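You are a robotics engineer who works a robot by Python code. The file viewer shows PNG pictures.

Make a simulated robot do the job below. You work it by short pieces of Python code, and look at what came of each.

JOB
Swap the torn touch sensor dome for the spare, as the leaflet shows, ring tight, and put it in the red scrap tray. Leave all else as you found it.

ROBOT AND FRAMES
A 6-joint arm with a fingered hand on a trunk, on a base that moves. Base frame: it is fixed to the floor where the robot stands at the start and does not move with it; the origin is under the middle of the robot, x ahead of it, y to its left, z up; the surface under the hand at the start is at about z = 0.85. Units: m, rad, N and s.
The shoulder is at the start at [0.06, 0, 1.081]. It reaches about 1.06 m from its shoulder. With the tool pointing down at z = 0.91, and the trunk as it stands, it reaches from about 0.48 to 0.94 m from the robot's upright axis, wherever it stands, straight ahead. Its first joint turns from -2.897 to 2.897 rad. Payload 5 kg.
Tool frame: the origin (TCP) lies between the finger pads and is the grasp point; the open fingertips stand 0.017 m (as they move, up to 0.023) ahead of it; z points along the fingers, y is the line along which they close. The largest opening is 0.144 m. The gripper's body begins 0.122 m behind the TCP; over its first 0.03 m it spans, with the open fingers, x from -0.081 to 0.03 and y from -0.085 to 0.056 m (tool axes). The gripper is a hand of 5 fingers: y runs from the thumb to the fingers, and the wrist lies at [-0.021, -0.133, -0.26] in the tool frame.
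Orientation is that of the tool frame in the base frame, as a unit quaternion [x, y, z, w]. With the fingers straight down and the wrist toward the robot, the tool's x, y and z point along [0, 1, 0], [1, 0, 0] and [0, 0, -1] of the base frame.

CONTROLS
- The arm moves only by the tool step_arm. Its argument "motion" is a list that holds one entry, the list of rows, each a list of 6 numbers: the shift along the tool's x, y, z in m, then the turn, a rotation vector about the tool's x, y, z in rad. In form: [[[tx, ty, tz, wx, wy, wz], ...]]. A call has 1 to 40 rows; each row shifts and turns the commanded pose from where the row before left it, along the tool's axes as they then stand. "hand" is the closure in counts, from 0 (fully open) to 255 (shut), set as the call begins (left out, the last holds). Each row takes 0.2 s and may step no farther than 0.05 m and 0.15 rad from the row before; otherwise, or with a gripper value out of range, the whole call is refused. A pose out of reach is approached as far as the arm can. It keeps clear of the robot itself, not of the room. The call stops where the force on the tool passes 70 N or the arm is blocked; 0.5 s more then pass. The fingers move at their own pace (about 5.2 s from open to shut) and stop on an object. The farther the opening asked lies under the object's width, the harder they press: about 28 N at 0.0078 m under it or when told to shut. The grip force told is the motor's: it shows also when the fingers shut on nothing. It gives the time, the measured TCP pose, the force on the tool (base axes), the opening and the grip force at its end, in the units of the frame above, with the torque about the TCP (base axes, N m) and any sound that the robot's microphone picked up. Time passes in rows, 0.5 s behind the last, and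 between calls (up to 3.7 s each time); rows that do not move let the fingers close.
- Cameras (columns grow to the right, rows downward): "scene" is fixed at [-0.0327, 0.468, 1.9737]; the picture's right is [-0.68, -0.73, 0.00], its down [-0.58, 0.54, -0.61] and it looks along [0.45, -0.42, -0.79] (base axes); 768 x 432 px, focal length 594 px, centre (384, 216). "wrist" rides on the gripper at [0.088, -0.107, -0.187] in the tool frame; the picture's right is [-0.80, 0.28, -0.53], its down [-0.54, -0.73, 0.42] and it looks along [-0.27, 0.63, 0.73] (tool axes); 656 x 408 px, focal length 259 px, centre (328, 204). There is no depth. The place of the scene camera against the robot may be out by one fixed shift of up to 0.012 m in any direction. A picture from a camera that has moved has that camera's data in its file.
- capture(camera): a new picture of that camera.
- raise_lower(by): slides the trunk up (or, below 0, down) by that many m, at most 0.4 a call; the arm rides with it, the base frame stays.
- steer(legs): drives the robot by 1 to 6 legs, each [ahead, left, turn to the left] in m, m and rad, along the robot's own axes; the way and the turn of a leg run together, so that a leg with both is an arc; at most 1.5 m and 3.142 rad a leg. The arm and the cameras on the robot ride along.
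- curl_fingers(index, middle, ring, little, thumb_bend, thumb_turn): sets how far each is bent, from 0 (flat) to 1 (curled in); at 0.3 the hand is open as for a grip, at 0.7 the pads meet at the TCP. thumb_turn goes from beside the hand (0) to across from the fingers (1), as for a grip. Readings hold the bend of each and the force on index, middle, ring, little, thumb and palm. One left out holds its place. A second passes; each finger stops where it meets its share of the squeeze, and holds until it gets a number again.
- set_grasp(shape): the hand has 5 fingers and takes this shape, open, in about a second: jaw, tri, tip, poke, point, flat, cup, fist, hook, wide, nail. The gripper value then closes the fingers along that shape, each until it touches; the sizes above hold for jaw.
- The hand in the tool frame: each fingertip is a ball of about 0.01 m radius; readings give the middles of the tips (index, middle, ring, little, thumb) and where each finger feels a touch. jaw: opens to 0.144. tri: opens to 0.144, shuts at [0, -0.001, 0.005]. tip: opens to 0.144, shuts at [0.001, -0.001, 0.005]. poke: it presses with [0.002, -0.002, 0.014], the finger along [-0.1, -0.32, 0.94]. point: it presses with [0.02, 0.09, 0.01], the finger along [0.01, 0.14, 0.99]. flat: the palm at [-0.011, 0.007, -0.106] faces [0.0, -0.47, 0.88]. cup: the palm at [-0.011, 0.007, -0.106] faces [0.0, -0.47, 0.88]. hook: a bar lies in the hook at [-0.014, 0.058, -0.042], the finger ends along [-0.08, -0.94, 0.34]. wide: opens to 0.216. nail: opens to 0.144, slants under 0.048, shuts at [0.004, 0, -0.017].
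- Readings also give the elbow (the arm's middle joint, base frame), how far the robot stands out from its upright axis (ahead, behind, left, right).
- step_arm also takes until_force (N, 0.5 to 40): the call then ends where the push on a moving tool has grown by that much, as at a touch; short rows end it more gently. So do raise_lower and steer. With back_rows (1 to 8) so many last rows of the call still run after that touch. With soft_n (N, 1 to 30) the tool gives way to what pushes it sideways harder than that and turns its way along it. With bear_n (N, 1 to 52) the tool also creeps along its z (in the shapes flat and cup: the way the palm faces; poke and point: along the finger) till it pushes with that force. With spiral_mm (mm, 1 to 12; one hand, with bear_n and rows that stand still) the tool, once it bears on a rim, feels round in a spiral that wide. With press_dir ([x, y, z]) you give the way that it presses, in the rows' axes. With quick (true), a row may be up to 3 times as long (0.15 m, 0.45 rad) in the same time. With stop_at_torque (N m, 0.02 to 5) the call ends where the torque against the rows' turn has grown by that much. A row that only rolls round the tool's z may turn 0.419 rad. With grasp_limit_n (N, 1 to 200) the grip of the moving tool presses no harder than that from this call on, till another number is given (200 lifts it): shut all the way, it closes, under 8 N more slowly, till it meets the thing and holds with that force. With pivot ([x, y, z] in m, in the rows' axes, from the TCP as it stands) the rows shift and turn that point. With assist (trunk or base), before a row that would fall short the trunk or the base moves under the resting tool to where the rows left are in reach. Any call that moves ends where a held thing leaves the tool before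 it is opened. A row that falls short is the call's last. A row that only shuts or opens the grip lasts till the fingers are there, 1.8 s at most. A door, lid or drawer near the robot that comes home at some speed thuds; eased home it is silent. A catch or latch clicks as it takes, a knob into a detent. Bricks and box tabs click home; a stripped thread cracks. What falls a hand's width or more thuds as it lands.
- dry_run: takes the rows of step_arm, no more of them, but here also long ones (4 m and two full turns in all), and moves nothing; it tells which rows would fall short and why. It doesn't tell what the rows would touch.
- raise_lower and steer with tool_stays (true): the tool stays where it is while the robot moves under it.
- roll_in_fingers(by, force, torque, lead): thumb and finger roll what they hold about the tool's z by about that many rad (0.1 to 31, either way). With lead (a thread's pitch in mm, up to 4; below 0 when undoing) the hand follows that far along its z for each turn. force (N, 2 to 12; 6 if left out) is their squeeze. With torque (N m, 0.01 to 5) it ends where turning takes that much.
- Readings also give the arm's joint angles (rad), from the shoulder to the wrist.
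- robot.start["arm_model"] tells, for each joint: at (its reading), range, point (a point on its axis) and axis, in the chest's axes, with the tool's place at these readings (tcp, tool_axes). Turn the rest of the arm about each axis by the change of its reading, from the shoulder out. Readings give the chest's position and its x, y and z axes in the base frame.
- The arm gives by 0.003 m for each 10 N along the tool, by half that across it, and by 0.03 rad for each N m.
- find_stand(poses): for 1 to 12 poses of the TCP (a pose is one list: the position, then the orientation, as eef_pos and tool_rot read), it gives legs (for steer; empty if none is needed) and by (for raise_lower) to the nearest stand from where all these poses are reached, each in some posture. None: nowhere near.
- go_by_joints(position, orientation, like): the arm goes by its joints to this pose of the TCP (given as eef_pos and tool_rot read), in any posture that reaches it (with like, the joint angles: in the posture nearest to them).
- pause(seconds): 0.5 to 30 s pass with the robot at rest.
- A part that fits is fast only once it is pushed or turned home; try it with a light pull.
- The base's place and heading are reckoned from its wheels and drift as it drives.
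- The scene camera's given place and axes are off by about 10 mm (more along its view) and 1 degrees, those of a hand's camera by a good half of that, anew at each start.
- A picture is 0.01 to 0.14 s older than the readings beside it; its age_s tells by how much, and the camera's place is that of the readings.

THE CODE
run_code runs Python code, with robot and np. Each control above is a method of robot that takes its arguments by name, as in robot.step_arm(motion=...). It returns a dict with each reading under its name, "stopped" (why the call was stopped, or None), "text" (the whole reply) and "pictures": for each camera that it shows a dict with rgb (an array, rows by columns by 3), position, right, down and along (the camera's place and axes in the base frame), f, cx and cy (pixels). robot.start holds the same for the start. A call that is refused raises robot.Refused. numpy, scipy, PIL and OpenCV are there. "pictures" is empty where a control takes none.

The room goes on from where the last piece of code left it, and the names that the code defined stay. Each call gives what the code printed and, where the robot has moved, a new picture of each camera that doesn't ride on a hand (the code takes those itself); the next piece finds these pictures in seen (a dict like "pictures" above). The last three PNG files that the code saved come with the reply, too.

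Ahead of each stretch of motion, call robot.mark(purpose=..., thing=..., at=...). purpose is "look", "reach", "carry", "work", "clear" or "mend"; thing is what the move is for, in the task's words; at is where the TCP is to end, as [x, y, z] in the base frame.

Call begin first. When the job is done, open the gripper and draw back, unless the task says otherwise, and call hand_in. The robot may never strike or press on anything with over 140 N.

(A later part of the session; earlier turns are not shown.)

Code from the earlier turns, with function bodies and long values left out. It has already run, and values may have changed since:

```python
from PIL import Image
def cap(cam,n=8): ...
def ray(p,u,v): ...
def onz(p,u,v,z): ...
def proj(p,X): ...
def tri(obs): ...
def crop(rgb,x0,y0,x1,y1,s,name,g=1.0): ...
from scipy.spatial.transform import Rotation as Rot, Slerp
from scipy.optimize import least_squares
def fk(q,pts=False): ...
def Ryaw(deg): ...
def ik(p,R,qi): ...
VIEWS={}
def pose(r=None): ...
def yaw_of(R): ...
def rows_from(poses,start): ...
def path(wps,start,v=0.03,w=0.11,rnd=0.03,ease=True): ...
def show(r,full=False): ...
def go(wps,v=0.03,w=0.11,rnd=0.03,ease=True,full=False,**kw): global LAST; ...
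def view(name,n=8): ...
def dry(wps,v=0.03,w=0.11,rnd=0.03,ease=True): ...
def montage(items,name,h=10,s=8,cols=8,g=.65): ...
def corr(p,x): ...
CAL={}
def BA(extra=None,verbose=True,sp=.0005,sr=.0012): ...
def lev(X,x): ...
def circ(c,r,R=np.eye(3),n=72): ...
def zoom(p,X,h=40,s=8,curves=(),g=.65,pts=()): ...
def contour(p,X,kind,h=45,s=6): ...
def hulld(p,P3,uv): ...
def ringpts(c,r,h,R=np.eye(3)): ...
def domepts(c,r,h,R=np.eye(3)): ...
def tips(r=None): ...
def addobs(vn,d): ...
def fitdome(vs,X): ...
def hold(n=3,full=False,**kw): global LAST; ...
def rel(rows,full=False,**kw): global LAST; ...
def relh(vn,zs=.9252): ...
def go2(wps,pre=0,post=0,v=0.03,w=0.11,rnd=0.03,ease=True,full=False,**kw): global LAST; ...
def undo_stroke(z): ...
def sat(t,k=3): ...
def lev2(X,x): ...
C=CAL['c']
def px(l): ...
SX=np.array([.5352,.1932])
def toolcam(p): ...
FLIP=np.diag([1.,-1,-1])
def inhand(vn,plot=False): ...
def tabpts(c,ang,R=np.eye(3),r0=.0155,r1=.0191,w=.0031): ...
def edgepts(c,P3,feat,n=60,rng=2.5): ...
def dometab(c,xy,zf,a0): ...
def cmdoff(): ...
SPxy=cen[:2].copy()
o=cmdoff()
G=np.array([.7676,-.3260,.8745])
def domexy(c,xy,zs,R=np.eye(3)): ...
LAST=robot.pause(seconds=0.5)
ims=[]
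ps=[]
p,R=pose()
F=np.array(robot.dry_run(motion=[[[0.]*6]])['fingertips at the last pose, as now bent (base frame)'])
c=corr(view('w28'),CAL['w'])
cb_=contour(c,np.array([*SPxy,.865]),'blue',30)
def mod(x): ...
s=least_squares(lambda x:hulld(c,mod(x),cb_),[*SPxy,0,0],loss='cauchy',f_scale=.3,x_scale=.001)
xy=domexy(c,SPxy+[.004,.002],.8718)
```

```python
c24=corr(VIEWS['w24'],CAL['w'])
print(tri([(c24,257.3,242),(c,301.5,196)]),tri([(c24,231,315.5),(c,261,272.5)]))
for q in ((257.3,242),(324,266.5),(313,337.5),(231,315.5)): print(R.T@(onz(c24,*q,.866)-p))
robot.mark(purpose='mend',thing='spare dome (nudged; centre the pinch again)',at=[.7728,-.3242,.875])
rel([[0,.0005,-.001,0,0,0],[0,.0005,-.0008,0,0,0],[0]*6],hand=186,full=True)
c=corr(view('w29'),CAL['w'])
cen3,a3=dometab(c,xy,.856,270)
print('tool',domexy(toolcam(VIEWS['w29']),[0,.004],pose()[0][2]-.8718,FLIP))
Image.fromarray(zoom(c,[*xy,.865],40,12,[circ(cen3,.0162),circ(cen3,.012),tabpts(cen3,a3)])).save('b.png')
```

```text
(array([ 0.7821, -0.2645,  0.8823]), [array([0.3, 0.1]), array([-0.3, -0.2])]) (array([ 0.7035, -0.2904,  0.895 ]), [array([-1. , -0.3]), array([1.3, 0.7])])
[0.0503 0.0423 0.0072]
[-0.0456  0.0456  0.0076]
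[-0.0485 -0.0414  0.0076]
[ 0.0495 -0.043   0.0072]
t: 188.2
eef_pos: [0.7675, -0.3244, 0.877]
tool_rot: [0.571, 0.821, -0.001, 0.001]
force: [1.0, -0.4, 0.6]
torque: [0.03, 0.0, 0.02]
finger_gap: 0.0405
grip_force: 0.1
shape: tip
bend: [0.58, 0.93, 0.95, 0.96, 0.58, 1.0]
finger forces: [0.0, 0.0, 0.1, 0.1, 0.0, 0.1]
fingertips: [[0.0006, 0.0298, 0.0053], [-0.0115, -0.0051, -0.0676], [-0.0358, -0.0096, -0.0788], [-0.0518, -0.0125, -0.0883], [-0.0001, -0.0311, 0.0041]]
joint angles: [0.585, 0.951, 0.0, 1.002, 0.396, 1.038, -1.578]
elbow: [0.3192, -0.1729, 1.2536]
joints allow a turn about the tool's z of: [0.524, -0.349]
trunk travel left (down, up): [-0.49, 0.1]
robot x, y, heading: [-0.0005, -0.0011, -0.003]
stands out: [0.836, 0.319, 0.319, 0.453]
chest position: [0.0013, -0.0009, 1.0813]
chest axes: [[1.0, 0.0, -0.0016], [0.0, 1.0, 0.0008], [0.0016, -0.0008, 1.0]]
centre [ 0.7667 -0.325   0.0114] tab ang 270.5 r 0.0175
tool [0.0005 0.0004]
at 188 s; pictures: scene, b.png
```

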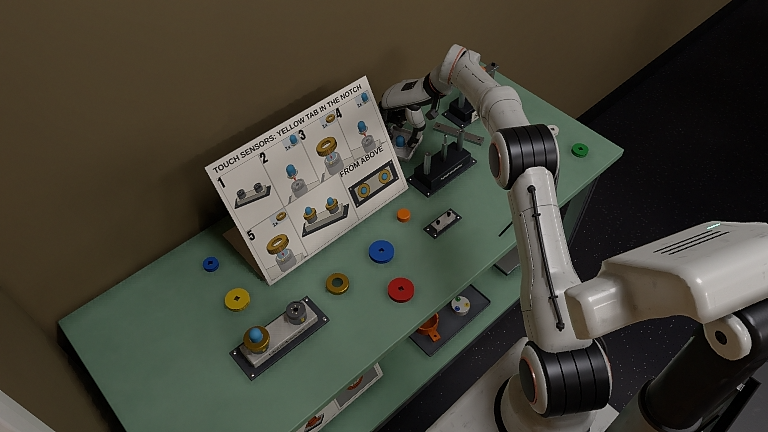

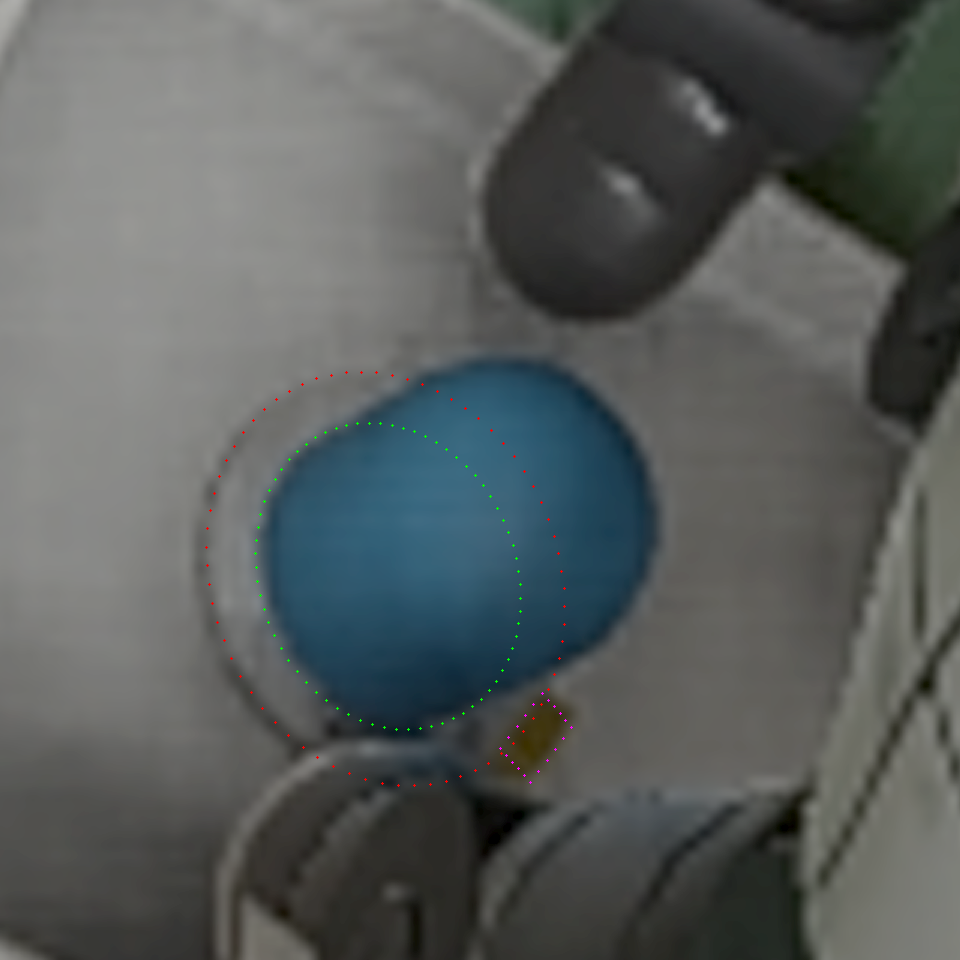

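```python
cs={v:corr(VIEWS[v],CAL['w']) for v in ('w0','w24','w25','w29')};cs['s']=C['s']
cbs={v:contour(k,np.array([.767,-.325,.866]),'blue',*((14,10) if v in('w0','s') else (30,6))) for v,k in cs.items()}
for vs in (['w24','w25','w29'],['w0','w24'],['w0','w24','w25','w29','s']):
    s=least_squares(lambda x:np.concatenate([hulld(cs[v],domepts(x,.0118,.0158),cbs[v]) for v in vs]),[.767,-.325,.872],loss='cauchy',f_scale=.4,x_scale=.001);print(vs,s.x)
print(pose()[0]+cmdoff())
tr=np.array([onz(c24,*q,.868) for q in ((257.3,242),(324,266.5),(313,337.5),(231,315.5))]);trl=np.concatenate([np.linspace(tr[i],tr[(i+1)%4],30) for i in range(4)])
Image.fromarray(np.hstack([zoom(corr(VIEWS[k],CAL['w']),[.767,-.325,.865],80,3,[trl]) for k in ('w25','w28','w29')])).save('a.png')
```

```text
['w24', 'w25', 'w29'] [ 0.7677 -0.3253  0.8705]
['w0', 'w24'] [ 0.7669 -0.3246  0.8725]
['w0', 'w24', 'w25', 'w29', 's'] [ 0.7674 -0.3251  0.8711]
[ 0.7684 -0.3262  0.876 ]
at 188 s; pictures: scene, a.png
```

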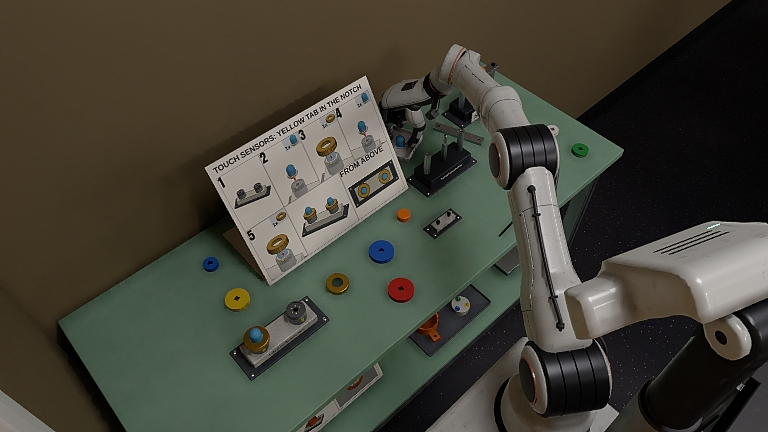

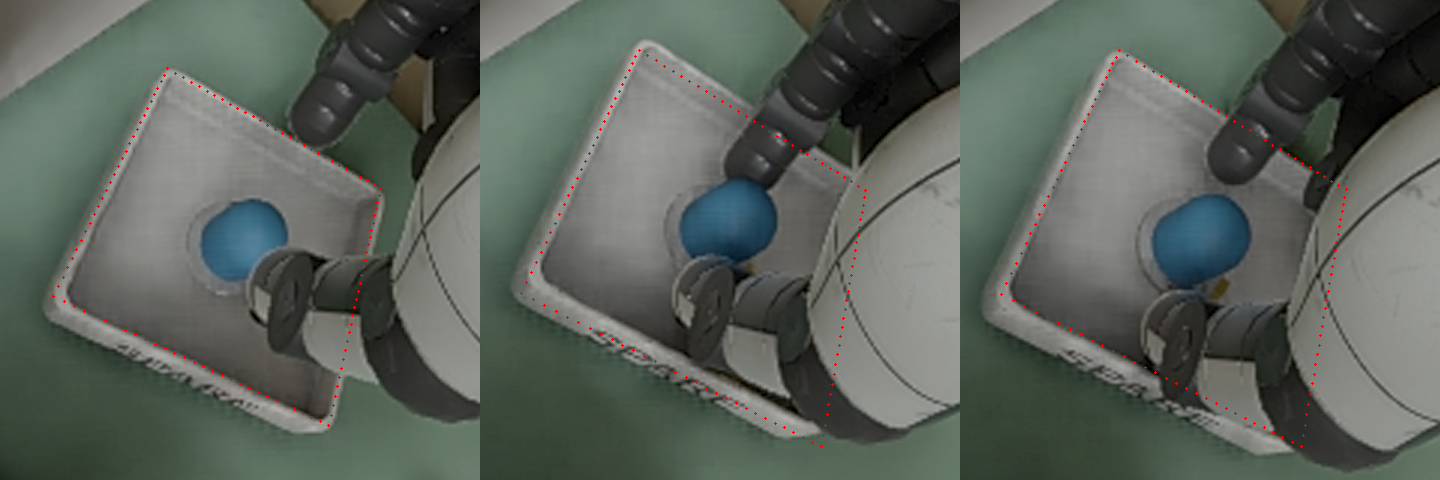

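```python
it=[]
lb=tri([(C['s'],408,188),(C['w0'],272.5,145),(c24,122,341.5)])[0]
lk=onz(c24,260,208.5,.851)
for vn in ('w24','w25','w26','w27','w28','w29'):
    k=corr(VIEWS[vn],CAL['w'])
    for nm,X in (('s1',CAL['X']['s1']),('leaf',lb),('back',lk),('tr0',tr[0]),('tr3',tr[3])):
        it.append((nm+' '+vn,k['rgb'],*proj(k,X)))
montage(it,'a.png',h=14,s=6,cols=5)
```

```text
at 188 s; pictures: a.png
```

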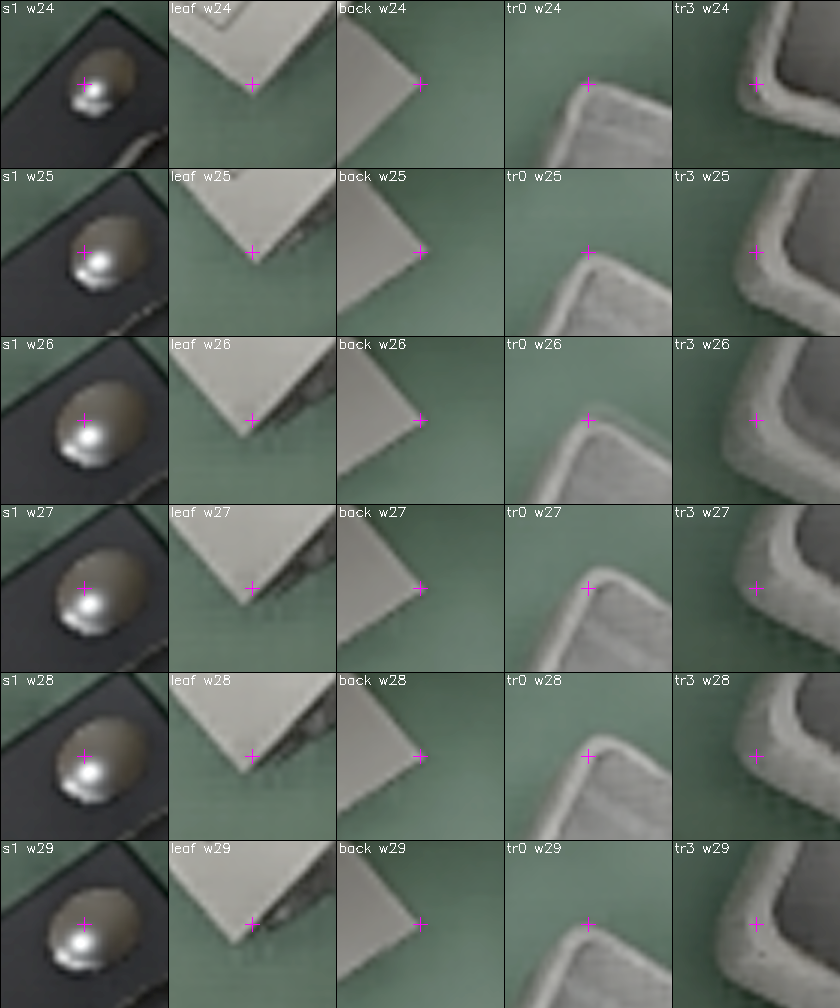

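```python
robot.mark(purpose='reach',thing='spare dome',at=[.768,-.326,.8742])
rel([[0,0,.0018,0,0,0]]+[[0]*6]*5,hand=235,full=True)
c=corr(view('w30'),CAL['w'])
print('tool',domexy(toolcam(VIEWS['w30']),[0,.0],.003,FLIP));inhand('w30')
Image.fromarray(np.hstack([zoom(toolcam(VIEWS[k]),[0,0,.01],45,7,[circ([0,0,.0185],.0162),circ([0,0,.0027],.012)]) for k in ('w20','w30')])).save('a.png')
Image.fromarray(zoom(c,[.767,-.325,.865],80,5,[trl,circ(cen3,.0162),tabpts(cen3,a3)])).save('b.png')
```

```text
t: 189.9
eef_pos: [0.7681, -0.3252, 0.8737]
tool_rot: [0.571, 0.821, -0.001, 0.002]
force: [0.2, -0.1, -0.3]
mean force: [-0.05, -0.11, 0.09]
torque: [0.01, 0.02, -0.02]
finger_gap: 0.0207
grip_force: 6.1
shape: tip
bend: [0.65, 0.98, 1.0, 1.0, 0.63, 1.0]
finger forces: [4.6, 0.0, 0.0, 0.0, 4.7, 0.0]
fingertips: [[0.0014, 0.0187, 0.0067], [-0.0118, -0.004, -0.0784], [-0.0353, -0.0085, -0.0889], [-0.0522, -0.009, -0.0964], [0.0, -0.0213, 0.0039]]
touch: [[0.0008, 0.0106, 0.0059], -, -, -, [0.0005, -0.0125, 0.004]]
joint angles: [0.585, 0.955, 0.0, 1.0, 0.398, 1.037, -1.58]
elbow: [0.3205, -0.1716, 1.2562]
joints allow a turn about the tool's z of: [0.524, -0.349]
trunk travel left (down, up): [-0.49, 0.1]
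robot x, y, heading: [-0.0005, -0.0011, -0.003]
stands out: [0.837, 0.319, 0.319, 0.453]
chest position: [0.0013, -0.0009, 1.0813]
chest axes: [[1.0, 0.0, -0.0016], [0.0, 1.0, 0.0008], [0.0016, -0.0008, 1.0]]
tool [0.0014 0.0001]
w30 [0.0021 0.0001 0.0021] tilt about x,y deg [ 2.8405 -3.1625]
at 190 s; pictures: scene, a.png, b.png
```

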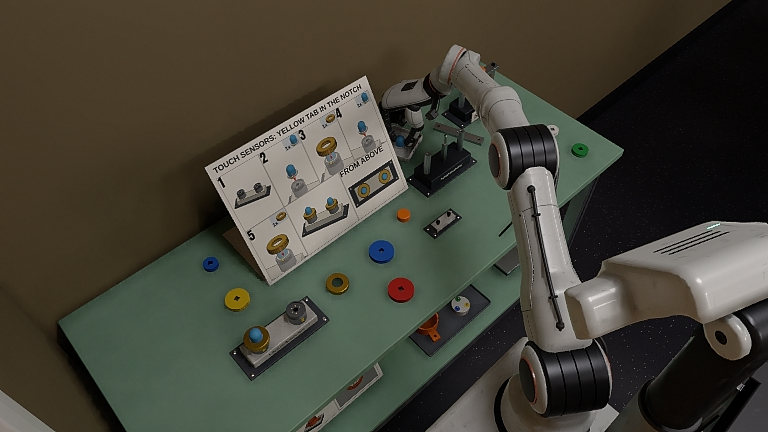

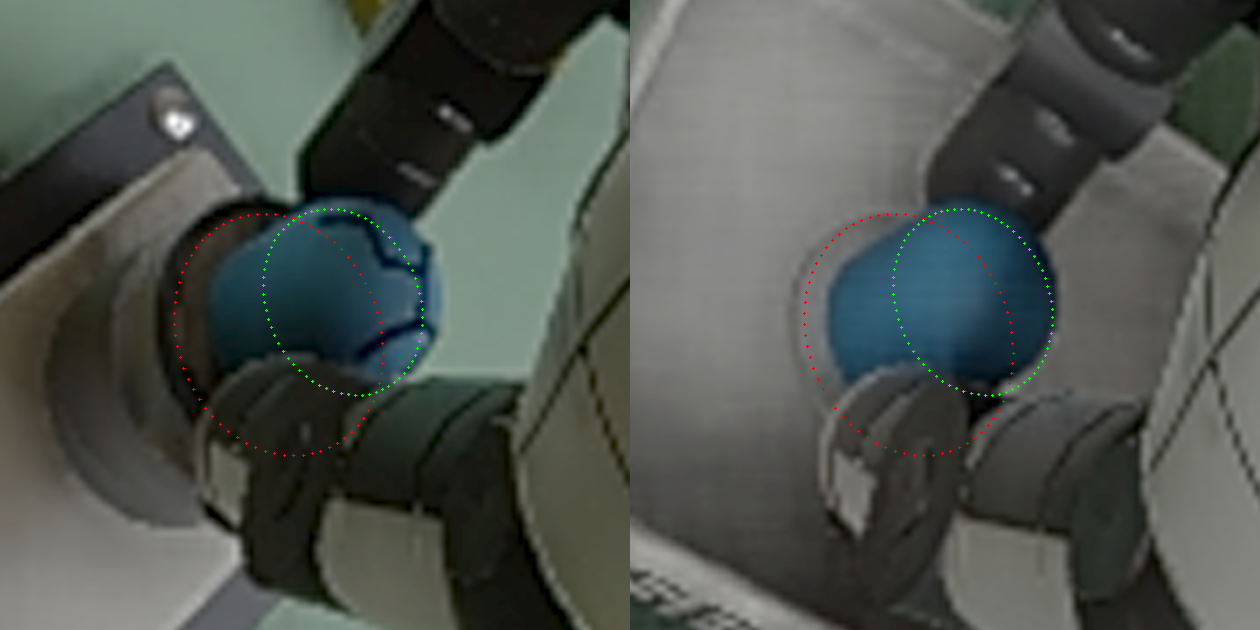

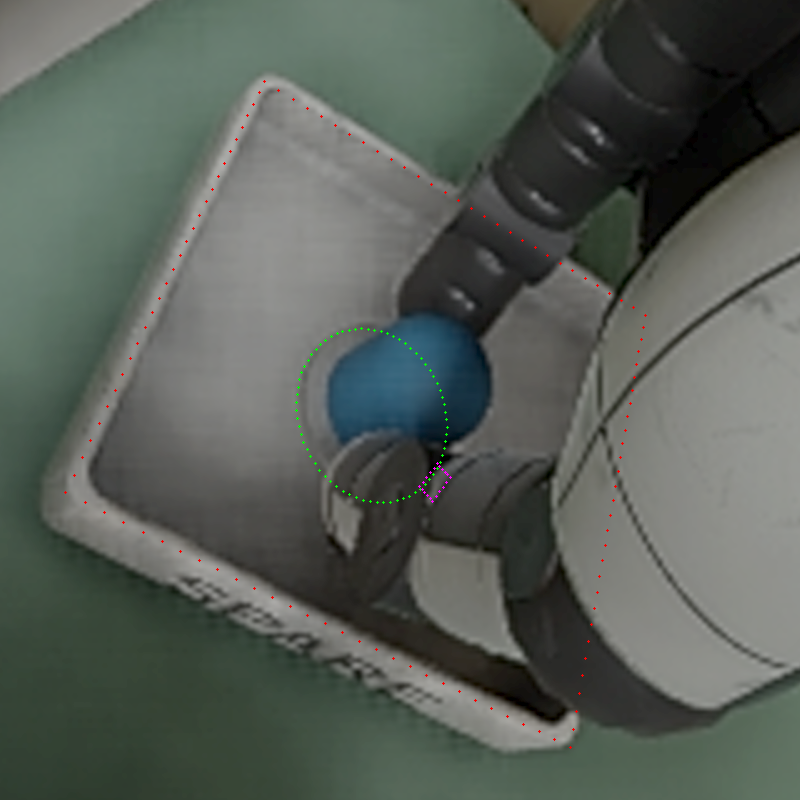

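```python
SPAREGRIP=dict(LAST)
p,R=pose();YP=yaw_of(R)-(270.5-179.4);print(YP)
robot.mark(purpose='carry',thing='spare dome into the sensor socket, yellow tab in the notch',at=[*SX,.9285])
wps=[([p[0],p[1],.93],20),([.745,-.326,1.03],17),([.57,-.31,1.035],5),([.54,-.1,1.0],-25),([.535,.16,.965],YP+3),([*SX,.958],YP),([*SX,.942],YP)]
d=dry(wps,v=.03,rnd=.025)
if 'every row' in d['text']:
    go2(wps,v=.03,rnd=.025)
    c=corr(view('w31'),CAL['w'])
    print('tool',domexy(toolcam(VIEWS['w31']),[0,.0],.003,FLIP));inhand('w31')
    Image.fromarray(np.hstack([zoom(toolcam(VIEWS[k]),[0,0,.01],45,7,[circ([0,0,.0185],.0162),circ([0,0,.0027],.012)]) for k in ('w30','w31')])).save('a.png')
    Image.fromarray(zoom(c,[*SX,.915],55,9,[circ([*SX,.91],.0168),circ([*SX,.91],.0194)],pts=[CAL['X']['plA'],CAL['X']['plB']])).save('b.png')
    S31=dict(C['s']);S31['rgb']=cap('scene',16)['rgb']
    Image.fromarray(zoom(S31,[*SX,.92],22,20)).save('c.png')
```

```text
-70.73662758353547
31 every row is in reach
fingertips at the last pose, as now bent (base frame): [[0.543, 0.176, 0.937], [0.524, 0.193, 1.021], [0.501, 0.19, 1.032], [0.485, 0.185, 1.04], [0.529, 0.214, 0.939]]
t 197.2 pos [0.537  0.1929 0.9433] yaw -70.9 z [-0.0039 -0.0007 -1.    ] F [0.2, 0.1, -0.1] T [0.0, 0.04, 0.0] gap 0.0207 grip 6.1 ff [4.5, 0.0, 0.0, 0.0, 4.6, 0.1] stop None
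    touch [[0.0014, 0.0103, 0.006], None, None, None, [-0.0003, -0.0125, 0.0037]]
    joints allow a turn about the tool's z of [2.269, -1.396]
tool [0.0015 0.0015]
w31 [ 0.0023 -0.0001  0.0005] tilt about x,y deg [1.9531 1.5016]
at 197 s; pictures: scene, a.png, b.png, c.png
```

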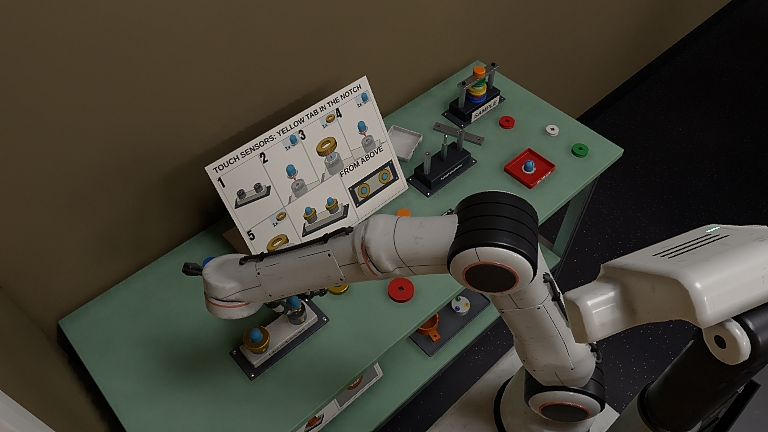

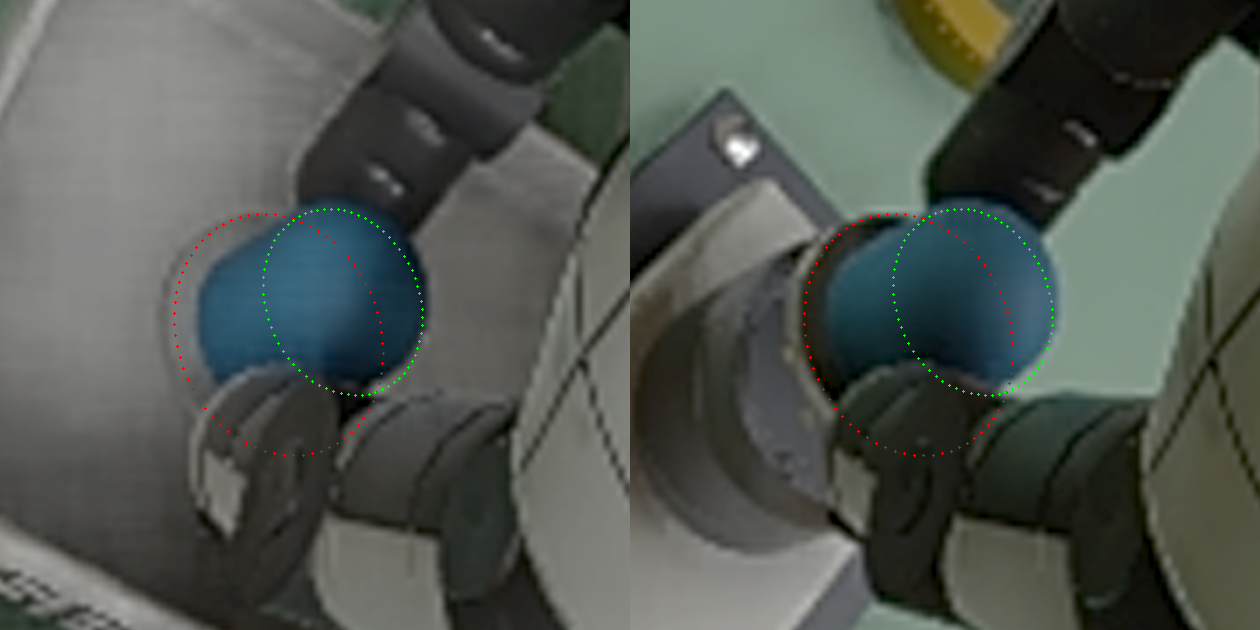

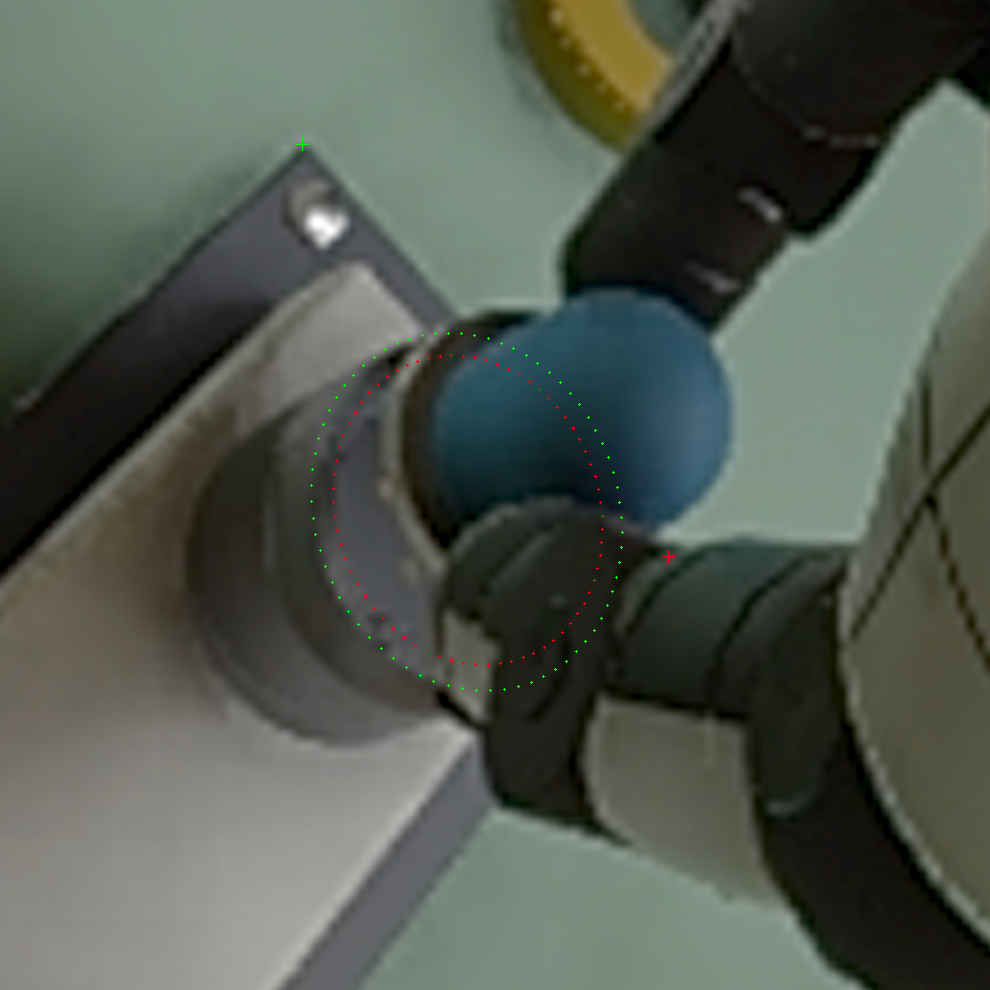

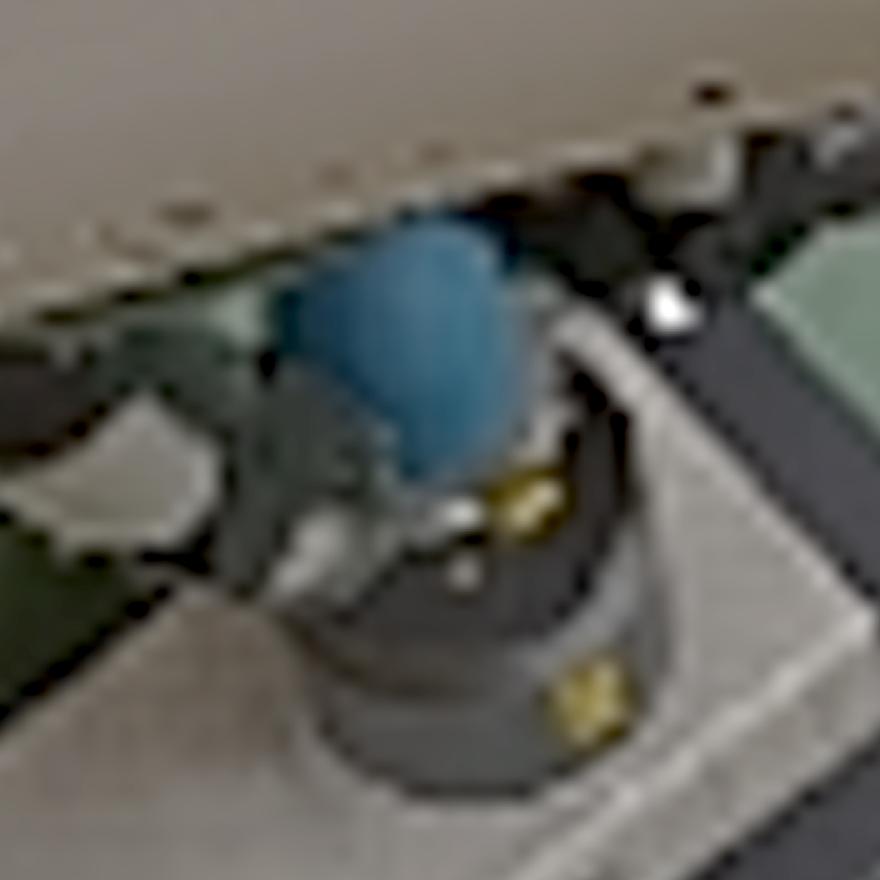

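```python
def zpx(c,X,h,s,l): return proj(c,X)-h+np.array(l,float)/s
def camtcp(c):
    t=toolcam(c);Rc=np.array([c['right'],c['down'],c['along']]).T@np.array([t['right'],t['down'],t['along']]);return c['position']-Rc@t['position'],Rc
pc,Rc=camtcp(c);print('tcp by camera',pc,yaw_of(Rc),'meas',pose()[0],'cmd',pose()[0]+cmdoff())
for vn in ('w19','w20','w29','w30'):
    a_,b_=camtcp(corr(VIEWS[vn],CAL['w']));print(vn,a_,yaw_of(b_))
zf=pc[2]-.0187
P1=zpx(c,[*SX,.915],55,9,[(402,430),(405,400),(420,365),(450,330),(490,313),(408,480),(425,520),(442,548)])
P2=zpx(c,[*SX,.915],55,9,[(435,430),(440,400),(455,375),(438,470),(452,505),(466,525)])
s=least_squares(lambda x:np.r_[hulld(c,circ([*x,zf],.0162),P1),hulld(c,circ([*x,zf],.012),P2)],SX,x_scale=.001);FXY=s.x;print('flange',s.x,np.round(s.fun,1))
print('dome',domexy(c,SX,zf+.0158))
P3=zpx(c,[*SX,.915],55,9,[(186,560),(195,505),(215,465),(195,625),(225,685),(275,728),(340,745),(390,735)])
s=least_squares(lambda x:hulld(c,circ([*x,.8758],.019),P3),SX,x_scale=.001);print('socket base',s.x,np.round(s.fun,1))
c19=corr(VIEWS['w19'],CAL['w']);print('w19 dome',domexy(c19,SX,.9258))
P3=zpx(c19,[*SX,.915],45,7,[(62,375),(68,330),(85,295),(70,425),(95,470),(135,500),(180,510)])
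s=least_squares(lambda x:hulld(c19,circ([*x,.8758],.019),P3),SX,x_scale=.001);print('w19 socket base',s.x,np.round(s.fun,1))
def ycent(c,uv,rad):
    im=c['rgb'].astype(float);ye=(im[...,0]+im[...,1])/2-im[...,2];vv,uu=np.mgrid[:im.shape[0],:im.shape[1]]+.5
    m=np.hypot(uu-uv[0],vv-uv[1])<rad;w=np.maximum(ye-max(6,.3*ye[m].max()),0)*m;return np.array([(w*uu).sum()/w.sum(),(w*vv).sum()/w.sum()])
mk=tri([(C['w1'],*ycent(C['w1'],(56.5,76.3),3.5)),(C['w14'],*ycent(C['w14'],(174,260),7))])[0];print('mark',mk)
um=ycent(S31,zpx(S31,[*SX,.92],22,20,(590,700)),3.5);ut=ycent(S31,zpx(S31,[*SX,.92],22,20,(528,502)),3.5)
print('scene mark',onz(S31,*um,mk[2]),'scene tab',onz(S31,*ut,zf-.0008),'expected tab',FXY+[-.0178,.0002])
```

```text
tcp by camera [0.5364 0.1931 0.9451] -70.9890813761133 meas [0.537  0.1929 0.9433] cmd [0.5367 0.1936 0.943 ]
w19 [0.5358 0.1921 0.929 ] -65.1362957914441
w20 [0.5359 0.1926 0.9289] -65.13352758827669
w29 [ 0.7674 -0.3258  0.8756] 20.337142665667347
w30 [ 0.7694 -0.326   0.8751] 20.2952152790323
flange [0.537 0.193] [-0.1  0.  -0.2 -0.3 -0.6 -0.2 -0.4 -0.4  0.3  0.5  0.3  0.3  0.1  0. ]
dome [0.5384 0.1923]
socket base [0.535  0.1936] [-0.2  0.2  0.6 -0.3 -0.1  0.   0.2  0.4]
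w19 dome [0.5354 0.1922]
w19 socket base [0.5355 0.1927] [-0.2 -0.1 -0.1  0.1  0.3  0.  -0.4]
mark [0.5161 0.1936 0.8889]
scene mark [0.5171 0.1925 0.8889] scene tab [0.521  0.1927 0.9256] expected tab [0.5192 0.1932]
at 197 s; pictures: scene
```

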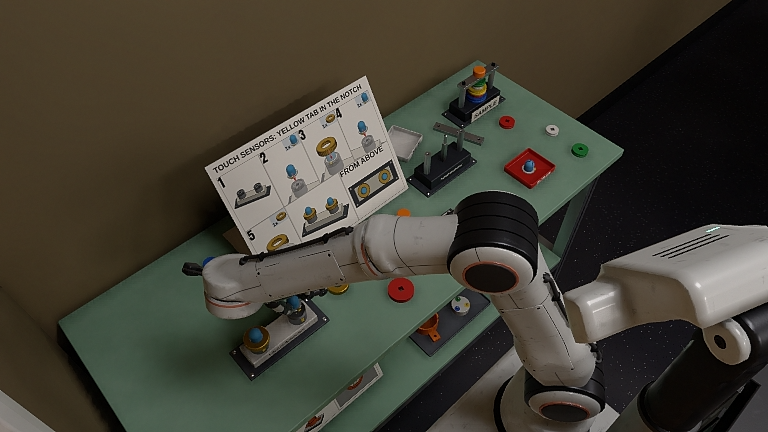

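```python
def relb(d,n,dyaw=0,tail=0,**kw):
    p,R=pose();v=R.T@np.array(d,float)/n
    return rel([[*v,0,0,-np.radians(dyaw)/n]]*n+[[0]*6]*tail,**kw)
p,R=pose()
rel([[*(R.T@np.array(d)),0,0,0] for d in ([-.0012,0,-.004],[-.001,.0001,-.004],[0,0,-.002])])
c=corr(view('w32'),CAL['w']);pc,Rc=camtcp(c);print(pc,'cmd',pose()[0]+cmdoff())
zf=pc[2]-.0187
Image.fromarray(zoom(c,[*SX,.912],40,12,[circ([*SX,zf],.0162),circ([*SX,.91],.0194),circ([*SX,.8758],.019)],pts=[CAL['X']['plB']],g=.55)).save('b.png')
S32=dict(C['s']);S32['rgb']=cap('scene',16)['rgb']
Image.fromarray(zoom(S32,[*SX,.92],22,20)).save('c.png')
ut=ycent(S32,proj(S32,[.5185,.1923,zf]),3);print('scene tab',onz(S32,*ut,zf-.0008)-[.001,-.0011,0])
s=least_squares(lambda x:np.r_[hulld(c,circ([*x,zf],.0162),P1),hulld(c,circ([*x,zf],.012),P2)],SX,x_scale=.001);print('flange',s.x)
```

```text
t 198.3 pos [0.5349 0.1934 0.9337] yaw -70.9 z [-0.002  -0.0003 -1.    ] F [0.0, 0.1, -0.7] T [0.0, 0.0, -0.01] gap 0.0207 grip 6.3 ff [4.5, 0.0, 0.0, 0.0, 4.5, 0.1] stop None
    touch [[0.0012, 0.01, 0.0063], None, None, None, [-0.0002, -0.013, 0.0045]]
    joints allow a turn about the tool's z of [2.269, -1.396]
[0.5347 0.1925 0.9334] cmd [0.5346 0.1937 0.933 ]
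scene tab [0.5181 0.1949 0.9139]
flange [0.5353 0.1924]
at 198 s; pictures: scene, b.png, c.png
```

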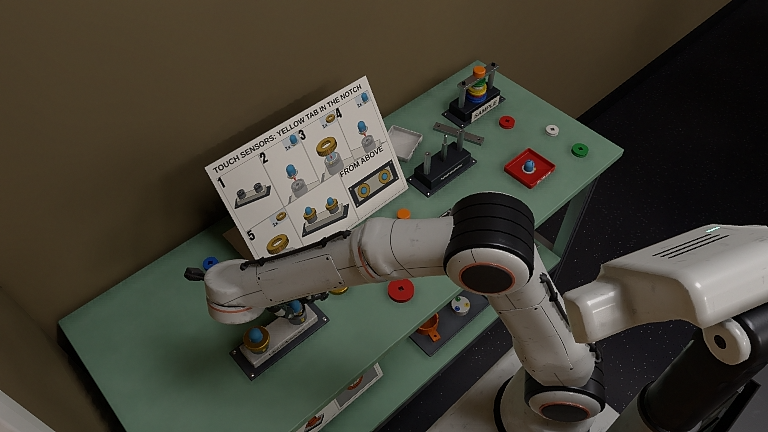

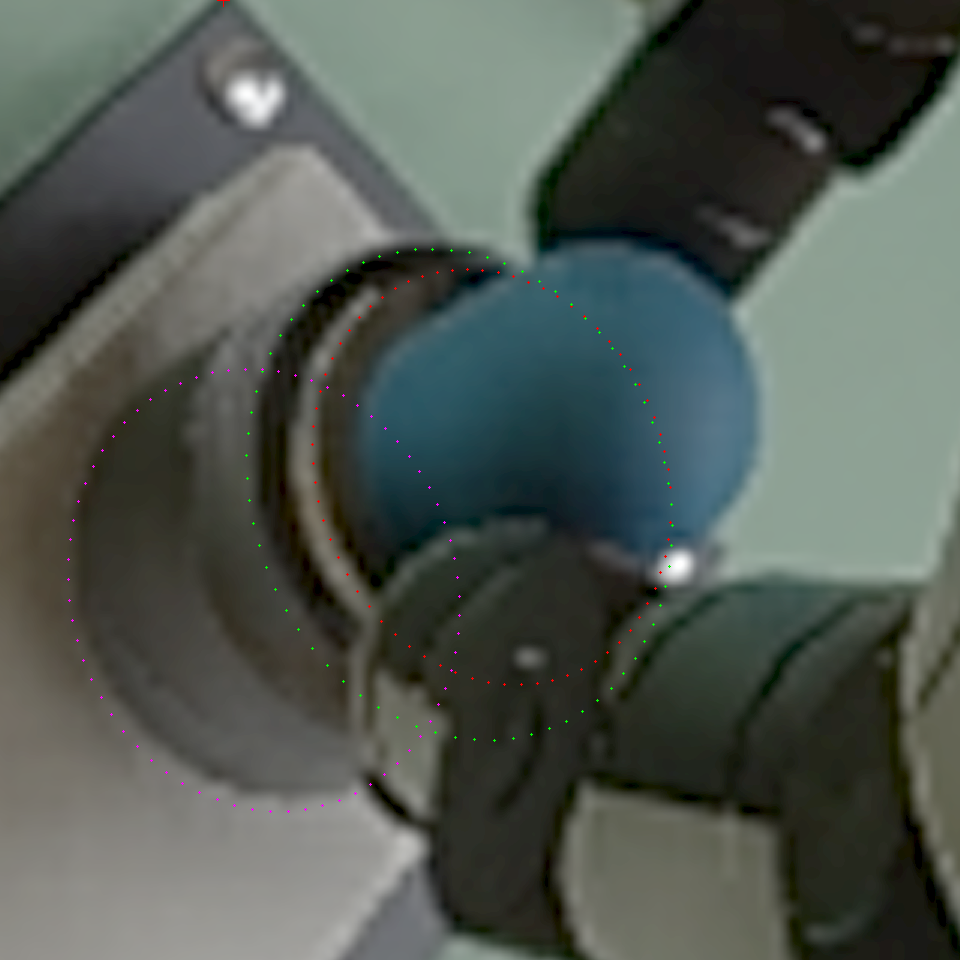

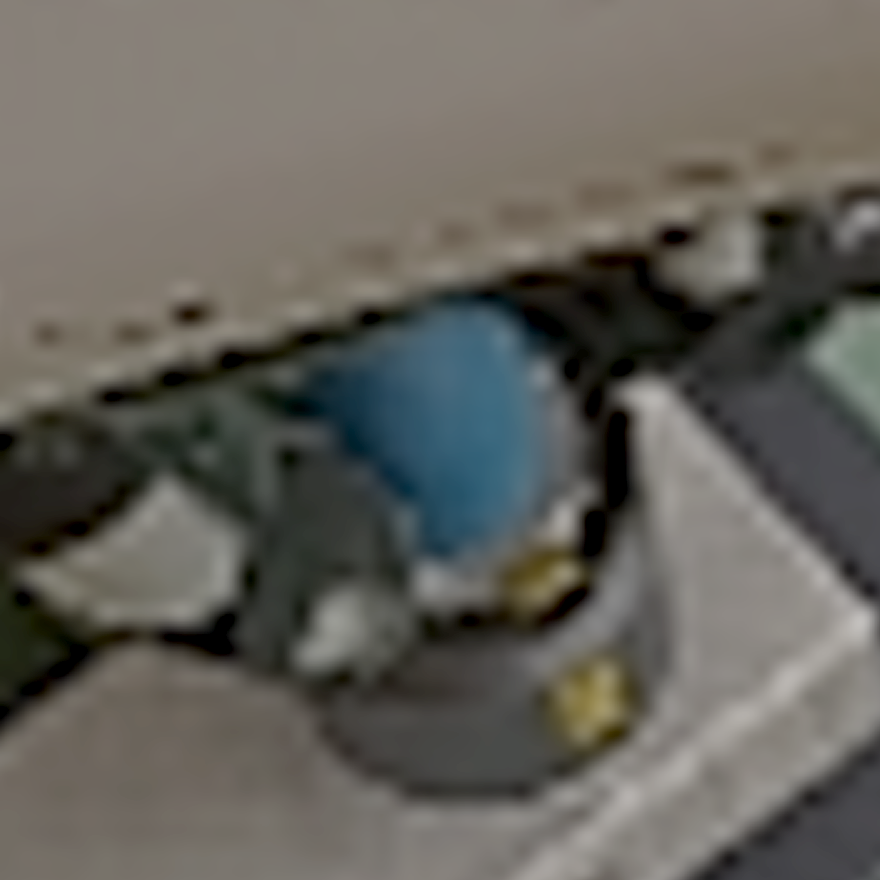

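```python
rel([[0,0,.001,0,0,0]]*9,until_force=2.5,full=True)
def seatview(name):
    c=corr(view(name),CAL['w']);pc,Rc=camtcp(c);print(pc,'cmd',pose()[0]+cmdoff())
    Image.fromarray(zoom(c,[*SX,.912],40,12,[circ([*SX,.91],.0162),circ([*SX,.91],.0194),circ([*SX,.8758],.019),circ([*SX,.9258],.012)],pts=[CAL['X']['plB']],g=.55)).save('b.png')
    S=dict(C['s']);S['rgb']=cap('scene',16)['rgb']
    Image.fromarray(zoom(S,[*SX,.92],22,20)).save('c.png');return c,S
c,S33=seatview('w33')
```

```text
t: 200.2
eef_pos: [0.536, 0.1953, 0.9298]
tool_rot: [0.986, 0.166, -0.001, 0.0]
force: [0.1, 0.0, 1.0]
torque: [-0.01, 0.0, -0.02]
finger_gap: 0.0212
grip_force: 6.2
shape: tip
bend: [0.65, 1.0, 1.0, 1.0, 0.63, 1.0]
finger forces: [4.8, 0.1, 0.1, 0.0, 4.7, 0.1]
fingertips: [[0.0014, 0.0187, 0.0067], [-0.0123, -0.0031, -0.0825], [-0.0368, -0.007, -0.0938], [-0.0534, -0.0076, -0.0996], [0.0, -0.0213, 0.0039]]
touch: [[0.0006, 0.0099, 0.0058], -, -, -, [0.0009, -0.0133, 0.0037]]
joint angles: [-0.651, 0.36, 0.0, 1.834, -1.077, 1.489, 1.759]
elbow: [0.1877, 0.0984, 1.4009]
joints allow a turn about the tool's z of: [2.269, -1.396]
trunk travel left (down, up): [-0.49, 0.1]
robot x, y, heading: [-0.0005, -0.0011, -0.003]
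stands out: [0.596, 0.319, 0.381, 0.319]
chest position: [0.0017, 0.0019, 1.0804]
chest axes: [[1.0, 0.0, -0.0008], [0.0, 1.0, -0.0012], [0.0008, 0.0012, 1.0]]
stopped in row 7: the force on the tool changed by as much as was asked; the commanded pose now lies on the row's line, as far along as the tool got
[0.5369 0.195  0.9292] cmd [0.5346 0.1937 0.9291]
at 200 s; pictures: scene, b.png, c.png
```

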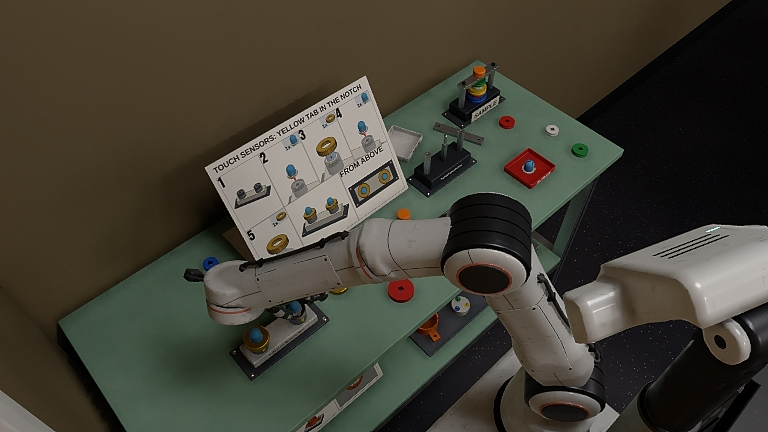

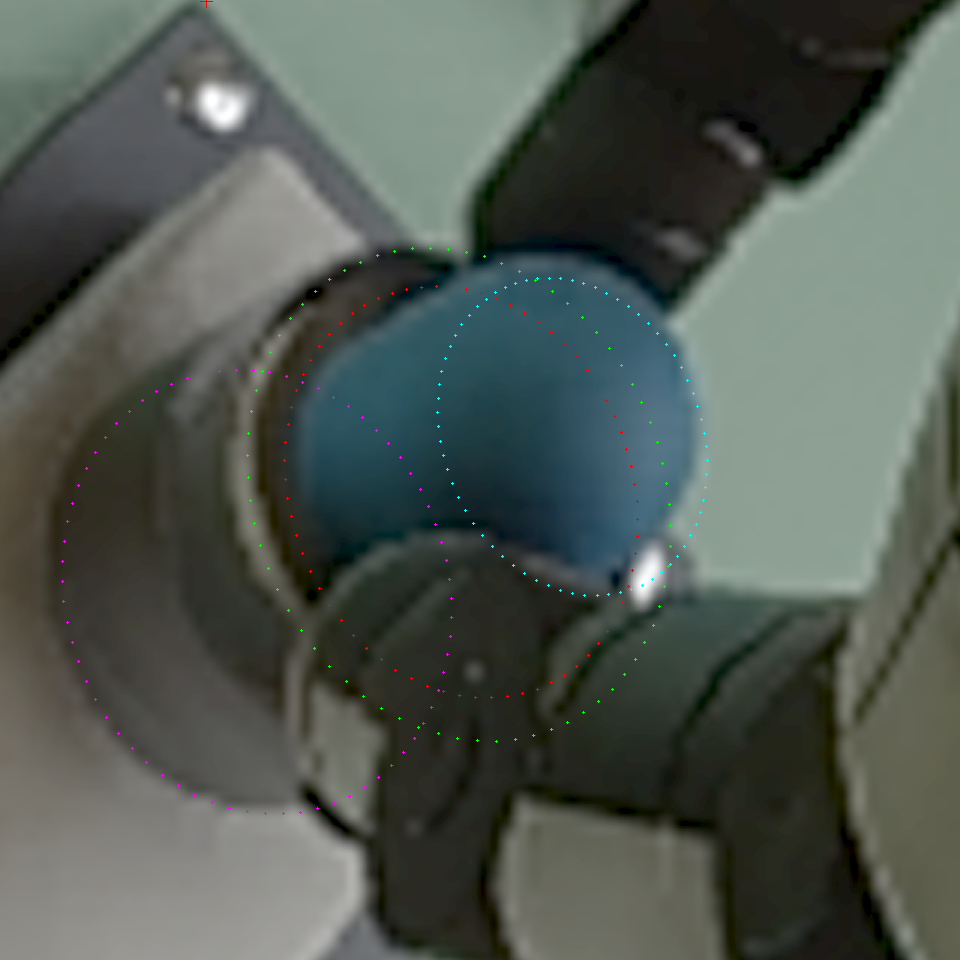

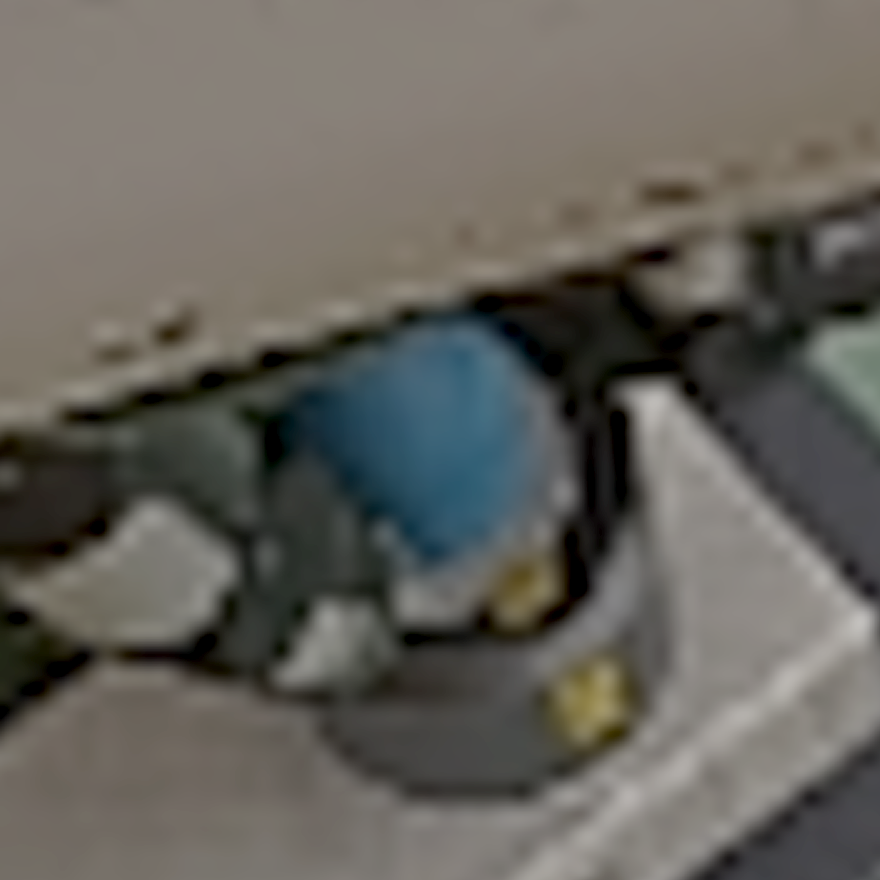

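```python
P1=zpx(c,[*SX,.912],40,12,[(256,440),(260,390),(280,345),(315,305),(260,500),(278,555),(305,595)])
P3=zpx(c,[*SX,.912],40,12,[(50,575),(60,480),(95,415),(58,660),(95,730),(165,785),(260,805)])
sb=least_squares(lambda x:hulld(c,circ([*x,.8758],.019),P3),SX,x_scale=.001).x;print('socket',sb)
for zf in (.911,.912,.913):
    s=least_squares(lambda x:hulld(c,circ([*x,zf],.0162),P1),SX,x_scale=.001);print(zf,'flange-socket',s.x-sb,'dome',domexy(c,SX,zf+.0158)-sb)
    ut=ycent(S33,zpx(S33,[*SX,.92],22,20,(525,592)),3);print('  scene tab',onz(S33,*ut,zf-.0008)-[.001,-.0011,0])
```

```text
socket [0.5368 0.1941]
0.911 flange-socket [0.0012 0.0007] dome [0.0022 0.0003]
  scene tab [0.5201 0.196  0.9102]
0.912 flange-socket [0.0013 0.0013] dome [0.0025 0.001 ]
  scene tab [0.5196 0.1962 0.9112]
0.913 flange-socket [0.0015 0.0018] dome [0.0027 0.0017]
  scene tab [0.5191 0.1965 0.9122]
at 200 s; pictures: none, as the robot has not moved
```

```python
robot.mark(purpose='work',thing='spare dome (seat it, yellow tab in the notch)',at=[*SX,.927])
relb([-.0014,-.0018,0],6,dyaw=1,tail=3,bear_n=2,full=True)
c,S34=seatview('w34')
```

```text
t: 202.3
eef_pos: [0.5353, 0.1907, 0.9277]
tool_rot: [0.985, 0.175, -0.002, 0.003]
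force: [-0.4, -0.3, 0.6]
mean force: [0.2, -0.07, 0.15]
torque: [-0.02, 0.01, 0.01]
finger_gap: 0.0212
grip_force: 5.5
shape: tip
bend: [0.65, 1.0, 1.0, 1.0, 0.63, 1.0]
finger forces: [4.7, 0.0, 0.1, 0.0, 4.3, 0.0]
fingertips: [[0.0014, 0.0187, 0.0067], [-0.0123, -0.0031, -0.0825], [-0.0368, -0.007, -0.0938], [-0.0534, -0.0076, -0.0996], [-0.0002, -0.022, 0.0024]]
touch: [[0.0013, 0.0108, 0.0053], -, -, -, [-0.0005, -0.0129, 0.004]]
joint angles: [-0.649, 0.353, 0.0, 1.852, -1.079, 1.47, 1.761]
elbow: [0.1873, 0.0948, 1.3991]
joints allow a turn about the tool's z of: [2.269, -1.222]
trunk travel left (down, up): [-0.49, 0.1]
robot x, y, heading: [-0.0005, -0.0011, -0.003]
stands out: [0.592, 0.319, 0.378, 0.319]
chest position: [0.0017, 0.0018, 1.0804]
chest axes: [[1.0, 0.0, -0.0008], [0.0, 1.0, -0.0012], [0.0008, 0.0012, 1.0]]
[0.5342 0.1927 0.9274] cmd [0.5338 0.1919 0.9273]
at 202 s; pictures: scene, b.png, c.png
```

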